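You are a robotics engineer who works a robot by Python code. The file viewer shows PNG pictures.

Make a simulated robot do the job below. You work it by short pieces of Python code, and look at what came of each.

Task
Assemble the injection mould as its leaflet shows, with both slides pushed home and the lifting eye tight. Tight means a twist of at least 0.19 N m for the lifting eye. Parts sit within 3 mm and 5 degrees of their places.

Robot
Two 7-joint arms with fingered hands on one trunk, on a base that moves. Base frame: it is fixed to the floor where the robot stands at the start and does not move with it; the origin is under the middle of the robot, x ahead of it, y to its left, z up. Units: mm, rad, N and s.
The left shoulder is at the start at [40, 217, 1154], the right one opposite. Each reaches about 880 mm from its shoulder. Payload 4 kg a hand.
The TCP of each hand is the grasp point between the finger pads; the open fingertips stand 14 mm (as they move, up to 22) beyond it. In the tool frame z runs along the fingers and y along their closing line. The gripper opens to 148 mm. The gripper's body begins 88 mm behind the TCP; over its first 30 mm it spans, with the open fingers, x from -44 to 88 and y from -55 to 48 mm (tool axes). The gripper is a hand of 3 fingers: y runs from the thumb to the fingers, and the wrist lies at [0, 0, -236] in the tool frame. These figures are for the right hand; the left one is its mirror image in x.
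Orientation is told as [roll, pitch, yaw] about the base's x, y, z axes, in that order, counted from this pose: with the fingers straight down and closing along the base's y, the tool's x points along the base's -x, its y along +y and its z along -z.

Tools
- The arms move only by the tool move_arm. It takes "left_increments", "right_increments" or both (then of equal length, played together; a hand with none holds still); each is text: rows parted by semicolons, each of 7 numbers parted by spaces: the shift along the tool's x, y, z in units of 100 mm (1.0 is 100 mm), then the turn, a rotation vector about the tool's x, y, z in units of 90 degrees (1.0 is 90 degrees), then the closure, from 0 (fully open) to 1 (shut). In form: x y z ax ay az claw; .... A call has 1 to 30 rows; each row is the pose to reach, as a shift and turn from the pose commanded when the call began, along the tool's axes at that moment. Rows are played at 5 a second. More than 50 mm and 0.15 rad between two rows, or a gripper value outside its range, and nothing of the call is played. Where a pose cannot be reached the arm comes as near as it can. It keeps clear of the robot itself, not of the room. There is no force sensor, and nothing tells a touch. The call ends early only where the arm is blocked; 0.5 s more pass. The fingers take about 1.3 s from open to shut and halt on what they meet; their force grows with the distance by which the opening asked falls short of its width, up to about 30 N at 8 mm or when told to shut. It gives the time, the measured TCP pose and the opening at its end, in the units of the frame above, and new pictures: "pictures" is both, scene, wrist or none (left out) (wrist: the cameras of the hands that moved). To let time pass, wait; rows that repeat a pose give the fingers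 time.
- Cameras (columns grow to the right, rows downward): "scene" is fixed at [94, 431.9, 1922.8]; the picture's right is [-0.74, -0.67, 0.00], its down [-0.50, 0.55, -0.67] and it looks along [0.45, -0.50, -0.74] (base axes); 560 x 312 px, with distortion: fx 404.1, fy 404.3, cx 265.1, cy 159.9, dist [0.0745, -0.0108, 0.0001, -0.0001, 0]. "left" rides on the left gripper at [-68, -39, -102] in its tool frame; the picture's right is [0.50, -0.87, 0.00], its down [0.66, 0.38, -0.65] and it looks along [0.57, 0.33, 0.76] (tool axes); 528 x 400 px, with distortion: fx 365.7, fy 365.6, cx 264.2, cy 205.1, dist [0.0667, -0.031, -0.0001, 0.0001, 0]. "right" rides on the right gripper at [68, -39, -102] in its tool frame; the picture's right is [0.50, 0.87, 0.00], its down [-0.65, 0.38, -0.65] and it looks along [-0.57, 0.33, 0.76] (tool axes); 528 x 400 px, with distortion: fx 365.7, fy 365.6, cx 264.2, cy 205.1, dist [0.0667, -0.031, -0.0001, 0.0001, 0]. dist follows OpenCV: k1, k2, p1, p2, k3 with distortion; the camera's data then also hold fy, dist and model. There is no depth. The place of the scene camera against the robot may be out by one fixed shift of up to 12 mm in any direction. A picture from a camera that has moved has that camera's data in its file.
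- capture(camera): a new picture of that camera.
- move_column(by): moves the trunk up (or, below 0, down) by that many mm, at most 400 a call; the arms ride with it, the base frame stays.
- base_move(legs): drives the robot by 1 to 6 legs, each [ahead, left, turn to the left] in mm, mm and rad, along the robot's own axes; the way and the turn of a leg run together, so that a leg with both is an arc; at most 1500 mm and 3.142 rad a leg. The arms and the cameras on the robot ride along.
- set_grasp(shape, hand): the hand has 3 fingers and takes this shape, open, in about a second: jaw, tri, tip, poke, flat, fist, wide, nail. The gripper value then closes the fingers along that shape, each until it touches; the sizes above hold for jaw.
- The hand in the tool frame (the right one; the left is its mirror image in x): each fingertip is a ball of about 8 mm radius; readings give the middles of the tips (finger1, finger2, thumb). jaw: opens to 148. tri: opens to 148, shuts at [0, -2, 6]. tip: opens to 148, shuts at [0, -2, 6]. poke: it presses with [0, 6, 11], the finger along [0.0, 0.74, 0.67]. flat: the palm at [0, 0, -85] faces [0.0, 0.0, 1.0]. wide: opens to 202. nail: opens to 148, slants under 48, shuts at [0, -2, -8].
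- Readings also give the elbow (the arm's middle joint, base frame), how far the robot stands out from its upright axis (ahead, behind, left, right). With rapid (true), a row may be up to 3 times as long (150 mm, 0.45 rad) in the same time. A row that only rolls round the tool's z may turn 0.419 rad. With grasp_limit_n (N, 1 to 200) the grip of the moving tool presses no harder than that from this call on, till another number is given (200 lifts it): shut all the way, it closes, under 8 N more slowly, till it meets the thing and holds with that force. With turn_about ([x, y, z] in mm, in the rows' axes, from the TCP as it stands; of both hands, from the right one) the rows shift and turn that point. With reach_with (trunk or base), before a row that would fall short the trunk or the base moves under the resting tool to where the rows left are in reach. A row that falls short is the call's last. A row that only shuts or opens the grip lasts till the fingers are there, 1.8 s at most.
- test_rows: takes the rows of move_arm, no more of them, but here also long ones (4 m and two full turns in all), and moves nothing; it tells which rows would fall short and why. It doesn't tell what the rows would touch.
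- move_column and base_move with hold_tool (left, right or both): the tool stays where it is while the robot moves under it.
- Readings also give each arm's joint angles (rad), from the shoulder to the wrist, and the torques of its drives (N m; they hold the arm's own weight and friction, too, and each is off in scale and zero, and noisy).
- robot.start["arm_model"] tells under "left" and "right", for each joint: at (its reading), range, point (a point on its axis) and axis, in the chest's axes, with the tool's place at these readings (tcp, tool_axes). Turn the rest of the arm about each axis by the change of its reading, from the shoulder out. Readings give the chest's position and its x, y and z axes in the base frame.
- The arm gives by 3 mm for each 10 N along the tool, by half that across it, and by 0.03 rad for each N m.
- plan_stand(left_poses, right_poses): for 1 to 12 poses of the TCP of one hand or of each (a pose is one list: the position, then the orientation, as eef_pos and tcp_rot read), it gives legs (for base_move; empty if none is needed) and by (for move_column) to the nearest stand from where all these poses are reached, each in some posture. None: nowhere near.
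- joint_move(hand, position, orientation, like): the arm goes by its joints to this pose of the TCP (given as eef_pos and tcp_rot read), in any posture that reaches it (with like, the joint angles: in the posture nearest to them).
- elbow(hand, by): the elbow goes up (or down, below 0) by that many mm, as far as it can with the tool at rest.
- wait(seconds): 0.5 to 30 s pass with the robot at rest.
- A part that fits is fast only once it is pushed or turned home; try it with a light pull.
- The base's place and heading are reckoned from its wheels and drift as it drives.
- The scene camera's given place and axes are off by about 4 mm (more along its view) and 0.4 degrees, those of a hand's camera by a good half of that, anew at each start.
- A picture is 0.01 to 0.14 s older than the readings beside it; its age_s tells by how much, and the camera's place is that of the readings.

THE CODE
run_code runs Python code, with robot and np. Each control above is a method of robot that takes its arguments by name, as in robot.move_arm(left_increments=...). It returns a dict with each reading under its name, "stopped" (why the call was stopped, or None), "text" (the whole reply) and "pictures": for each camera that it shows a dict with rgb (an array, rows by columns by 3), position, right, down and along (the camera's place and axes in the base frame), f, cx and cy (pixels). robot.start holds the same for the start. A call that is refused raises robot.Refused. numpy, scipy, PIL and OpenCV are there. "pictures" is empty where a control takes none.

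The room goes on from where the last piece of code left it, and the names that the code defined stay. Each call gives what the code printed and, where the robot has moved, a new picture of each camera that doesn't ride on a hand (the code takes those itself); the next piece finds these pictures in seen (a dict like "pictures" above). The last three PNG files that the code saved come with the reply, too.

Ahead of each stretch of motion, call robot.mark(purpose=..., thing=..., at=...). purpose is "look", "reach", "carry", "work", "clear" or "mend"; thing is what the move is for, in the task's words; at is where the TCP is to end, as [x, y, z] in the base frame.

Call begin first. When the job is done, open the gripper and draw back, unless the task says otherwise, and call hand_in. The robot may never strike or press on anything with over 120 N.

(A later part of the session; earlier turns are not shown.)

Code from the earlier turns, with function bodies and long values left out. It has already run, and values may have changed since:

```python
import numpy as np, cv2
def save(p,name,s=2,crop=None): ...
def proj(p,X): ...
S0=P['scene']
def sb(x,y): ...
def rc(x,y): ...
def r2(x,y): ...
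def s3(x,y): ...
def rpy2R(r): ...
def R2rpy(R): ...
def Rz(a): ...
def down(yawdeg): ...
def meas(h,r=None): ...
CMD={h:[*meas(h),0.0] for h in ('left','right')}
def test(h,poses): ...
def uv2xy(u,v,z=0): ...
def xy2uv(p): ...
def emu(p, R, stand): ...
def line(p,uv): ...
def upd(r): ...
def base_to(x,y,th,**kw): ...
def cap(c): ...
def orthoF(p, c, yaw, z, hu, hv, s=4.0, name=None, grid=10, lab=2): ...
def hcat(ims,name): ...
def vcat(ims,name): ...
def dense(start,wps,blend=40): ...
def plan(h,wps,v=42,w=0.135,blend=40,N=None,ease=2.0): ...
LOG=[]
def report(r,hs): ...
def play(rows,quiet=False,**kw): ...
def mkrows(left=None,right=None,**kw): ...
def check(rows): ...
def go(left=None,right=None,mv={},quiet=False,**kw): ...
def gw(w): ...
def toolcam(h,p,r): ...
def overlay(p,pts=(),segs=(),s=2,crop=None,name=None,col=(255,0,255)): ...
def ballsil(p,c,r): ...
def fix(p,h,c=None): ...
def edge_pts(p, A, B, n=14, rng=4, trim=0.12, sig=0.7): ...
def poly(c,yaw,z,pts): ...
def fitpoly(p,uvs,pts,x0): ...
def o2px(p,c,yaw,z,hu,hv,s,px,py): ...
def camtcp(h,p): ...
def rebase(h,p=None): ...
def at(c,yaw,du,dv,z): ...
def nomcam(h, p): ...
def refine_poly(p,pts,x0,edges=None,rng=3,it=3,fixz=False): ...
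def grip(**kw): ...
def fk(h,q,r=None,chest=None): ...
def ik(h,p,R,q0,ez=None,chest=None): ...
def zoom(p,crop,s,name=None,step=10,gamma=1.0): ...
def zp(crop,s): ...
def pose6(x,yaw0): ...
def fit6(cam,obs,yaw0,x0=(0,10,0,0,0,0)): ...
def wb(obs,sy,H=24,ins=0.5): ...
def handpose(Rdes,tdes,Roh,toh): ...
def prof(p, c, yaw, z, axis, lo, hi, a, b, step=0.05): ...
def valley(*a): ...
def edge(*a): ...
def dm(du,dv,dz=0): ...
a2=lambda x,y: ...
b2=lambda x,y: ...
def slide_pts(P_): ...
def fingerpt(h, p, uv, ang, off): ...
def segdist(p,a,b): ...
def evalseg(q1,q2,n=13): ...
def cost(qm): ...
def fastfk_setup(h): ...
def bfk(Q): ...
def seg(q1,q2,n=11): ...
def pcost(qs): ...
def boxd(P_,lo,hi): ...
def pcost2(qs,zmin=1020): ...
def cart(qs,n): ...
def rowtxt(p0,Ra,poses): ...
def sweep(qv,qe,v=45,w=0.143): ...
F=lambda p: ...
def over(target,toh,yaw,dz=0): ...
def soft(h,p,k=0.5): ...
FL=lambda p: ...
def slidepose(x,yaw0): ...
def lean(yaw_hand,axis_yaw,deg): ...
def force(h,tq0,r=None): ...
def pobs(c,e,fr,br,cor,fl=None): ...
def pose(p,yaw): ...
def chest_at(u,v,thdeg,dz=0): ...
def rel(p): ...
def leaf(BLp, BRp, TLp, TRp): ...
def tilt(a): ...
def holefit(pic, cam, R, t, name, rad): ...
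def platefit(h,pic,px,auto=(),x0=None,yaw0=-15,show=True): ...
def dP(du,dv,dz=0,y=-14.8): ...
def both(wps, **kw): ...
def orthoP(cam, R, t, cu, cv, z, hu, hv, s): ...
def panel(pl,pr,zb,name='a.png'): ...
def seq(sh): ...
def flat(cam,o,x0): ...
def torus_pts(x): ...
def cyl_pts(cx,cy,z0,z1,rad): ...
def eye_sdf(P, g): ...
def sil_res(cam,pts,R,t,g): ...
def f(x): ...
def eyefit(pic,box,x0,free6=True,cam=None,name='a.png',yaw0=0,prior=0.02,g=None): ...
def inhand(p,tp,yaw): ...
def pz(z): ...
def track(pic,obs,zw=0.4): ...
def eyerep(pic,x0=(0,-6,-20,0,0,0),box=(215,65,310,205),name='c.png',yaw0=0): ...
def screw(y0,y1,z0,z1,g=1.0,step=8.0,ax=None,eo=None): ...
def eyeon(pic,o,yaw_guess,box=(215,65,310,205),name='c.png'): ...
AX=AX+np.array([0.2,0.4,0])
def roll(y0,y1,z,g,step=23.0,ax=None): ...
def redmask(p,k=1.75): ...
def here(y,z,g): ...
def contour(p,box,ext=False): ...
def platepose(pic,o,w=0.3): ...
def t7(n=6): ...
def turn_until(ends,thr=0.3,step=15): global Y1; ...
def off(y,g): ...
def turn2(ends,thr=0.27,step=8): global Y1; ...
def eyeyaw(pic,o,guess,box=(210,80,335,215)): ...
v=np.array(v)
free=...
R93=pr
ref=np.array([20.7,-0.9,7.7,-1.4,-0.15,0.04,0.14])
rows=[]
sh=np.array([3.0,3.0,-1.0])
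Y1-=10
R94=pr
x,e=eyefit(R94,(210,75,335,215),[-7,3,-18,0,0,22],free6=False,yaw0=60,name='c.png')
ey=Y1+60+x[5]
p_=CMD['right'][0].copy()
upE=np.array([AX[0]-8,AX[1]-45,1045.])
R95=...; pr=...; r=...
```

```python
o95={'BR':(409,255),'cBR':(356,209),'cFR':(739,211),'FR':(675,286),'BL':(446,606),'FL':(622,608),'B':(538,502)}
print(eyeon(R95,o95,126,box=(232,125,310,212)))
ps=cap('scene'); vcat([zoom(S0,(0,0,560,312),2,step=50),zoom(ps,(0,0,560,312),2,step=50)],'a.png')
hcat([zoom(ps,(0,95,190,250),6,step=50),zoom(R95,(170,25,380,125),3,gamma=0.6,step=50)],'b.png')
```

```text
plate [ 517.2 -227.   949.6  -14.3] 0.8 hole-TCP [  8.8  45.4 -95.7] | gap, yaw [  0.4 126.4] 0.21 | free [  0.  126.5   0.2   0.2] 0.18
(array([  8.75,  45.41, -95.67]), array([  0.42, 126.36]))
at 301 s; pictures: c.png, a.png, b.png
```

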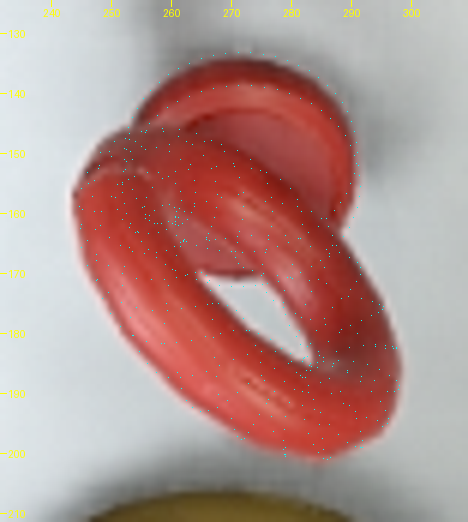

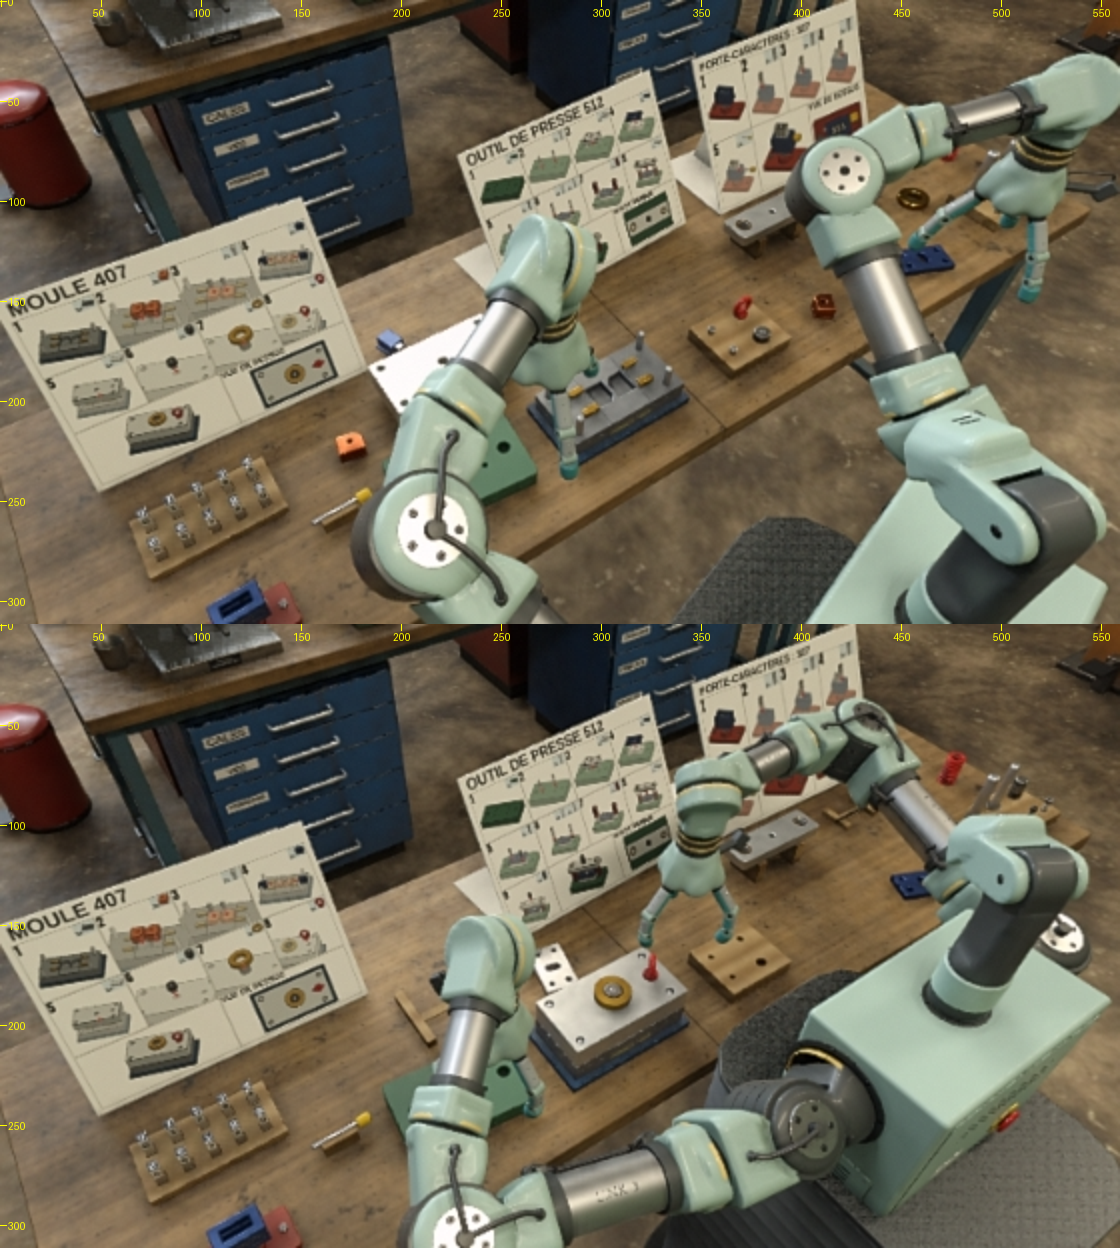

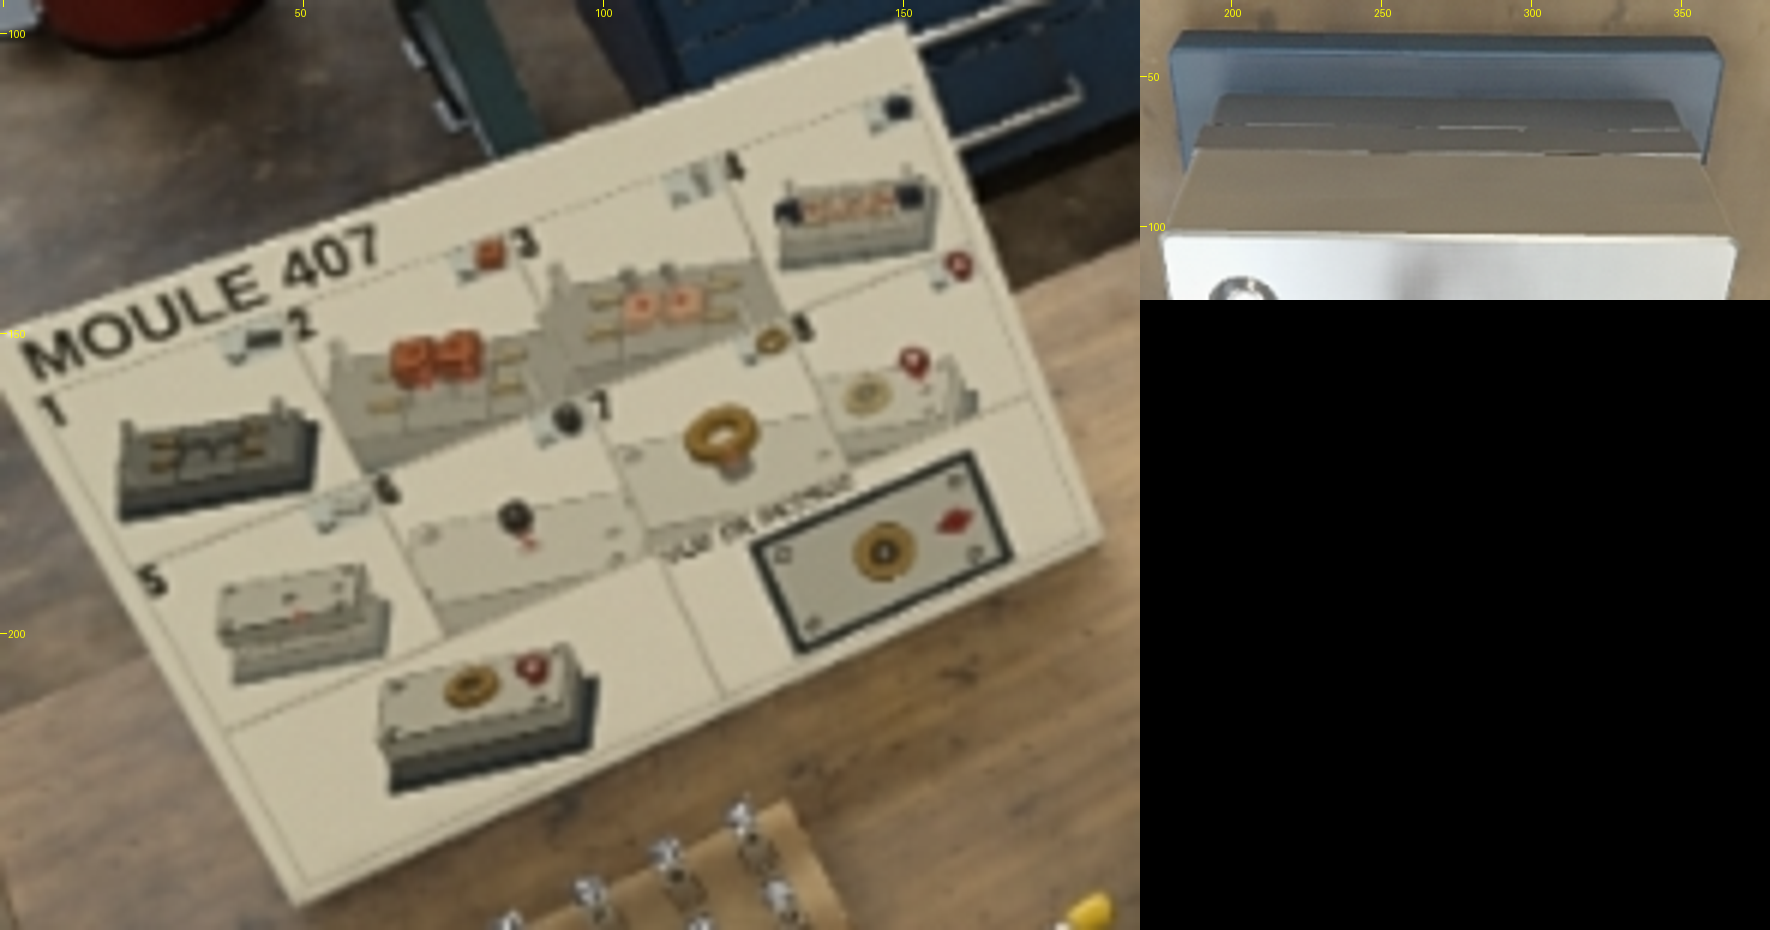

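```python
parkR=uv2xy(480,-470,1070)
robot.mark(purpose='clear',thing='injection mould',at=[float(x) for x in parkR])
r=go(right=[(parkR,down(Y1+25),0.0)])
ps=cap('scene'); zoom(ps,(170,110,430,260),4,'a.png',step=20)
pl=cap('left'); print('left camera in the scene picture',proj(ps,pl['position'][None])); save(pl,'b.png',2)
```

```text
right pos [ 352.5 -570.5 1070.8] rpy [-0.11 -0.06 61.13] err [0.46 1.66 0.8 ] [-0.   -0.13 -0.21] w 147.7
   tips [[71.0, 41.5, 6.3], [-71.2, 41.5, 6.0], [0.0, -82.0, 5.8]] q [1.977, 0.956, -1.412, 2.358, -1.806, 2.157, 0.995] tq [14.86, -4.72, 5.38, -3.39, -0.23, 0.14, 0.07]
t 303.3 stopped None
left camera in the scene picture [[224.31 184.55]]
at 303 s; pictures: scene, a.png, b.png
```

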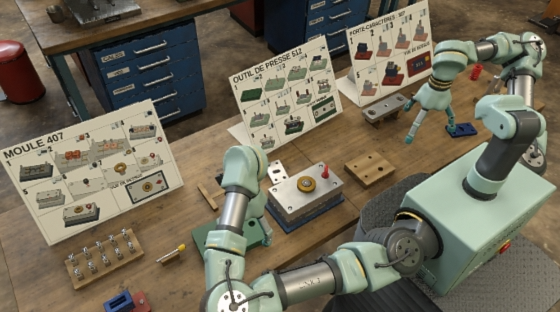

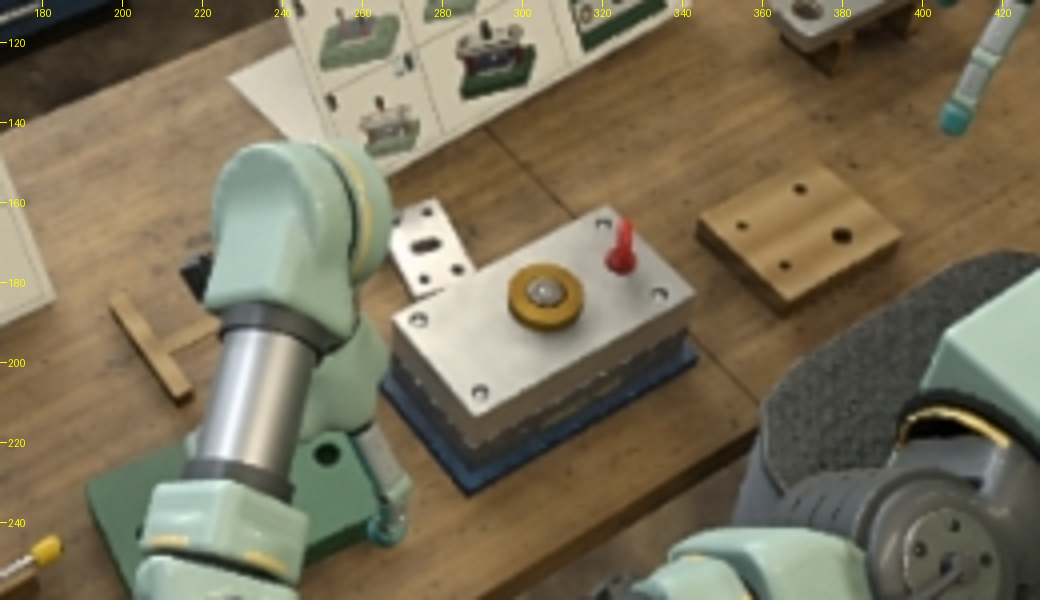

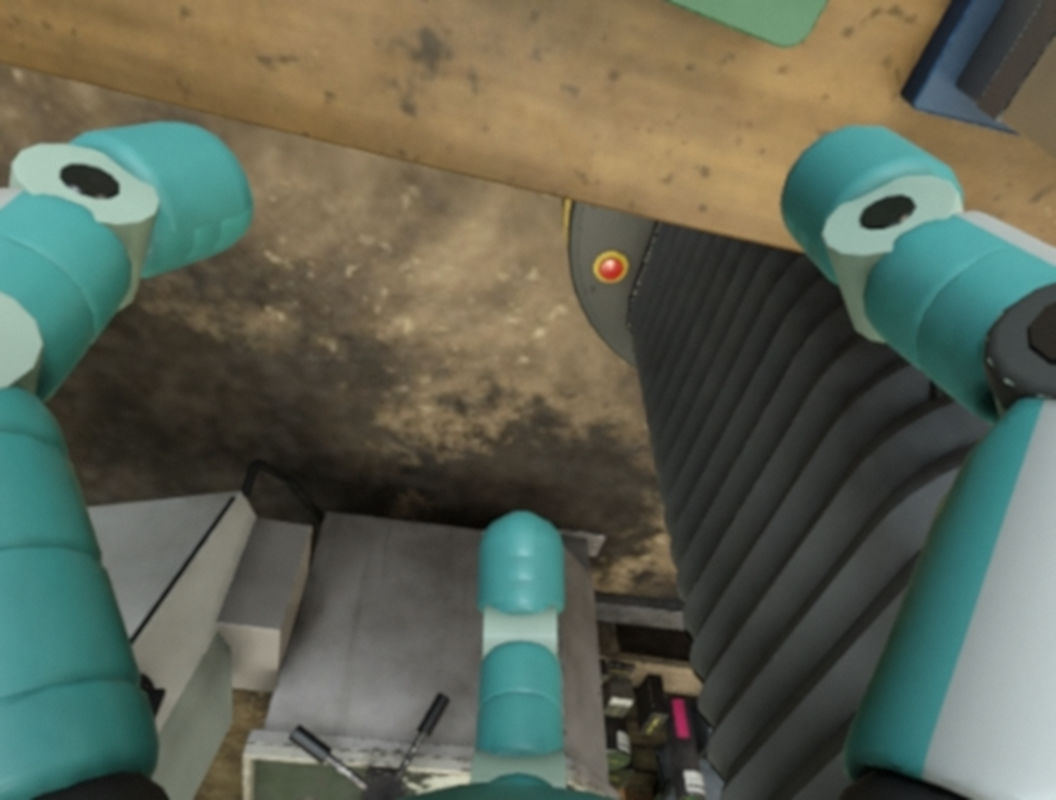

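Request:
hand_in()

```text
Handed in.
```

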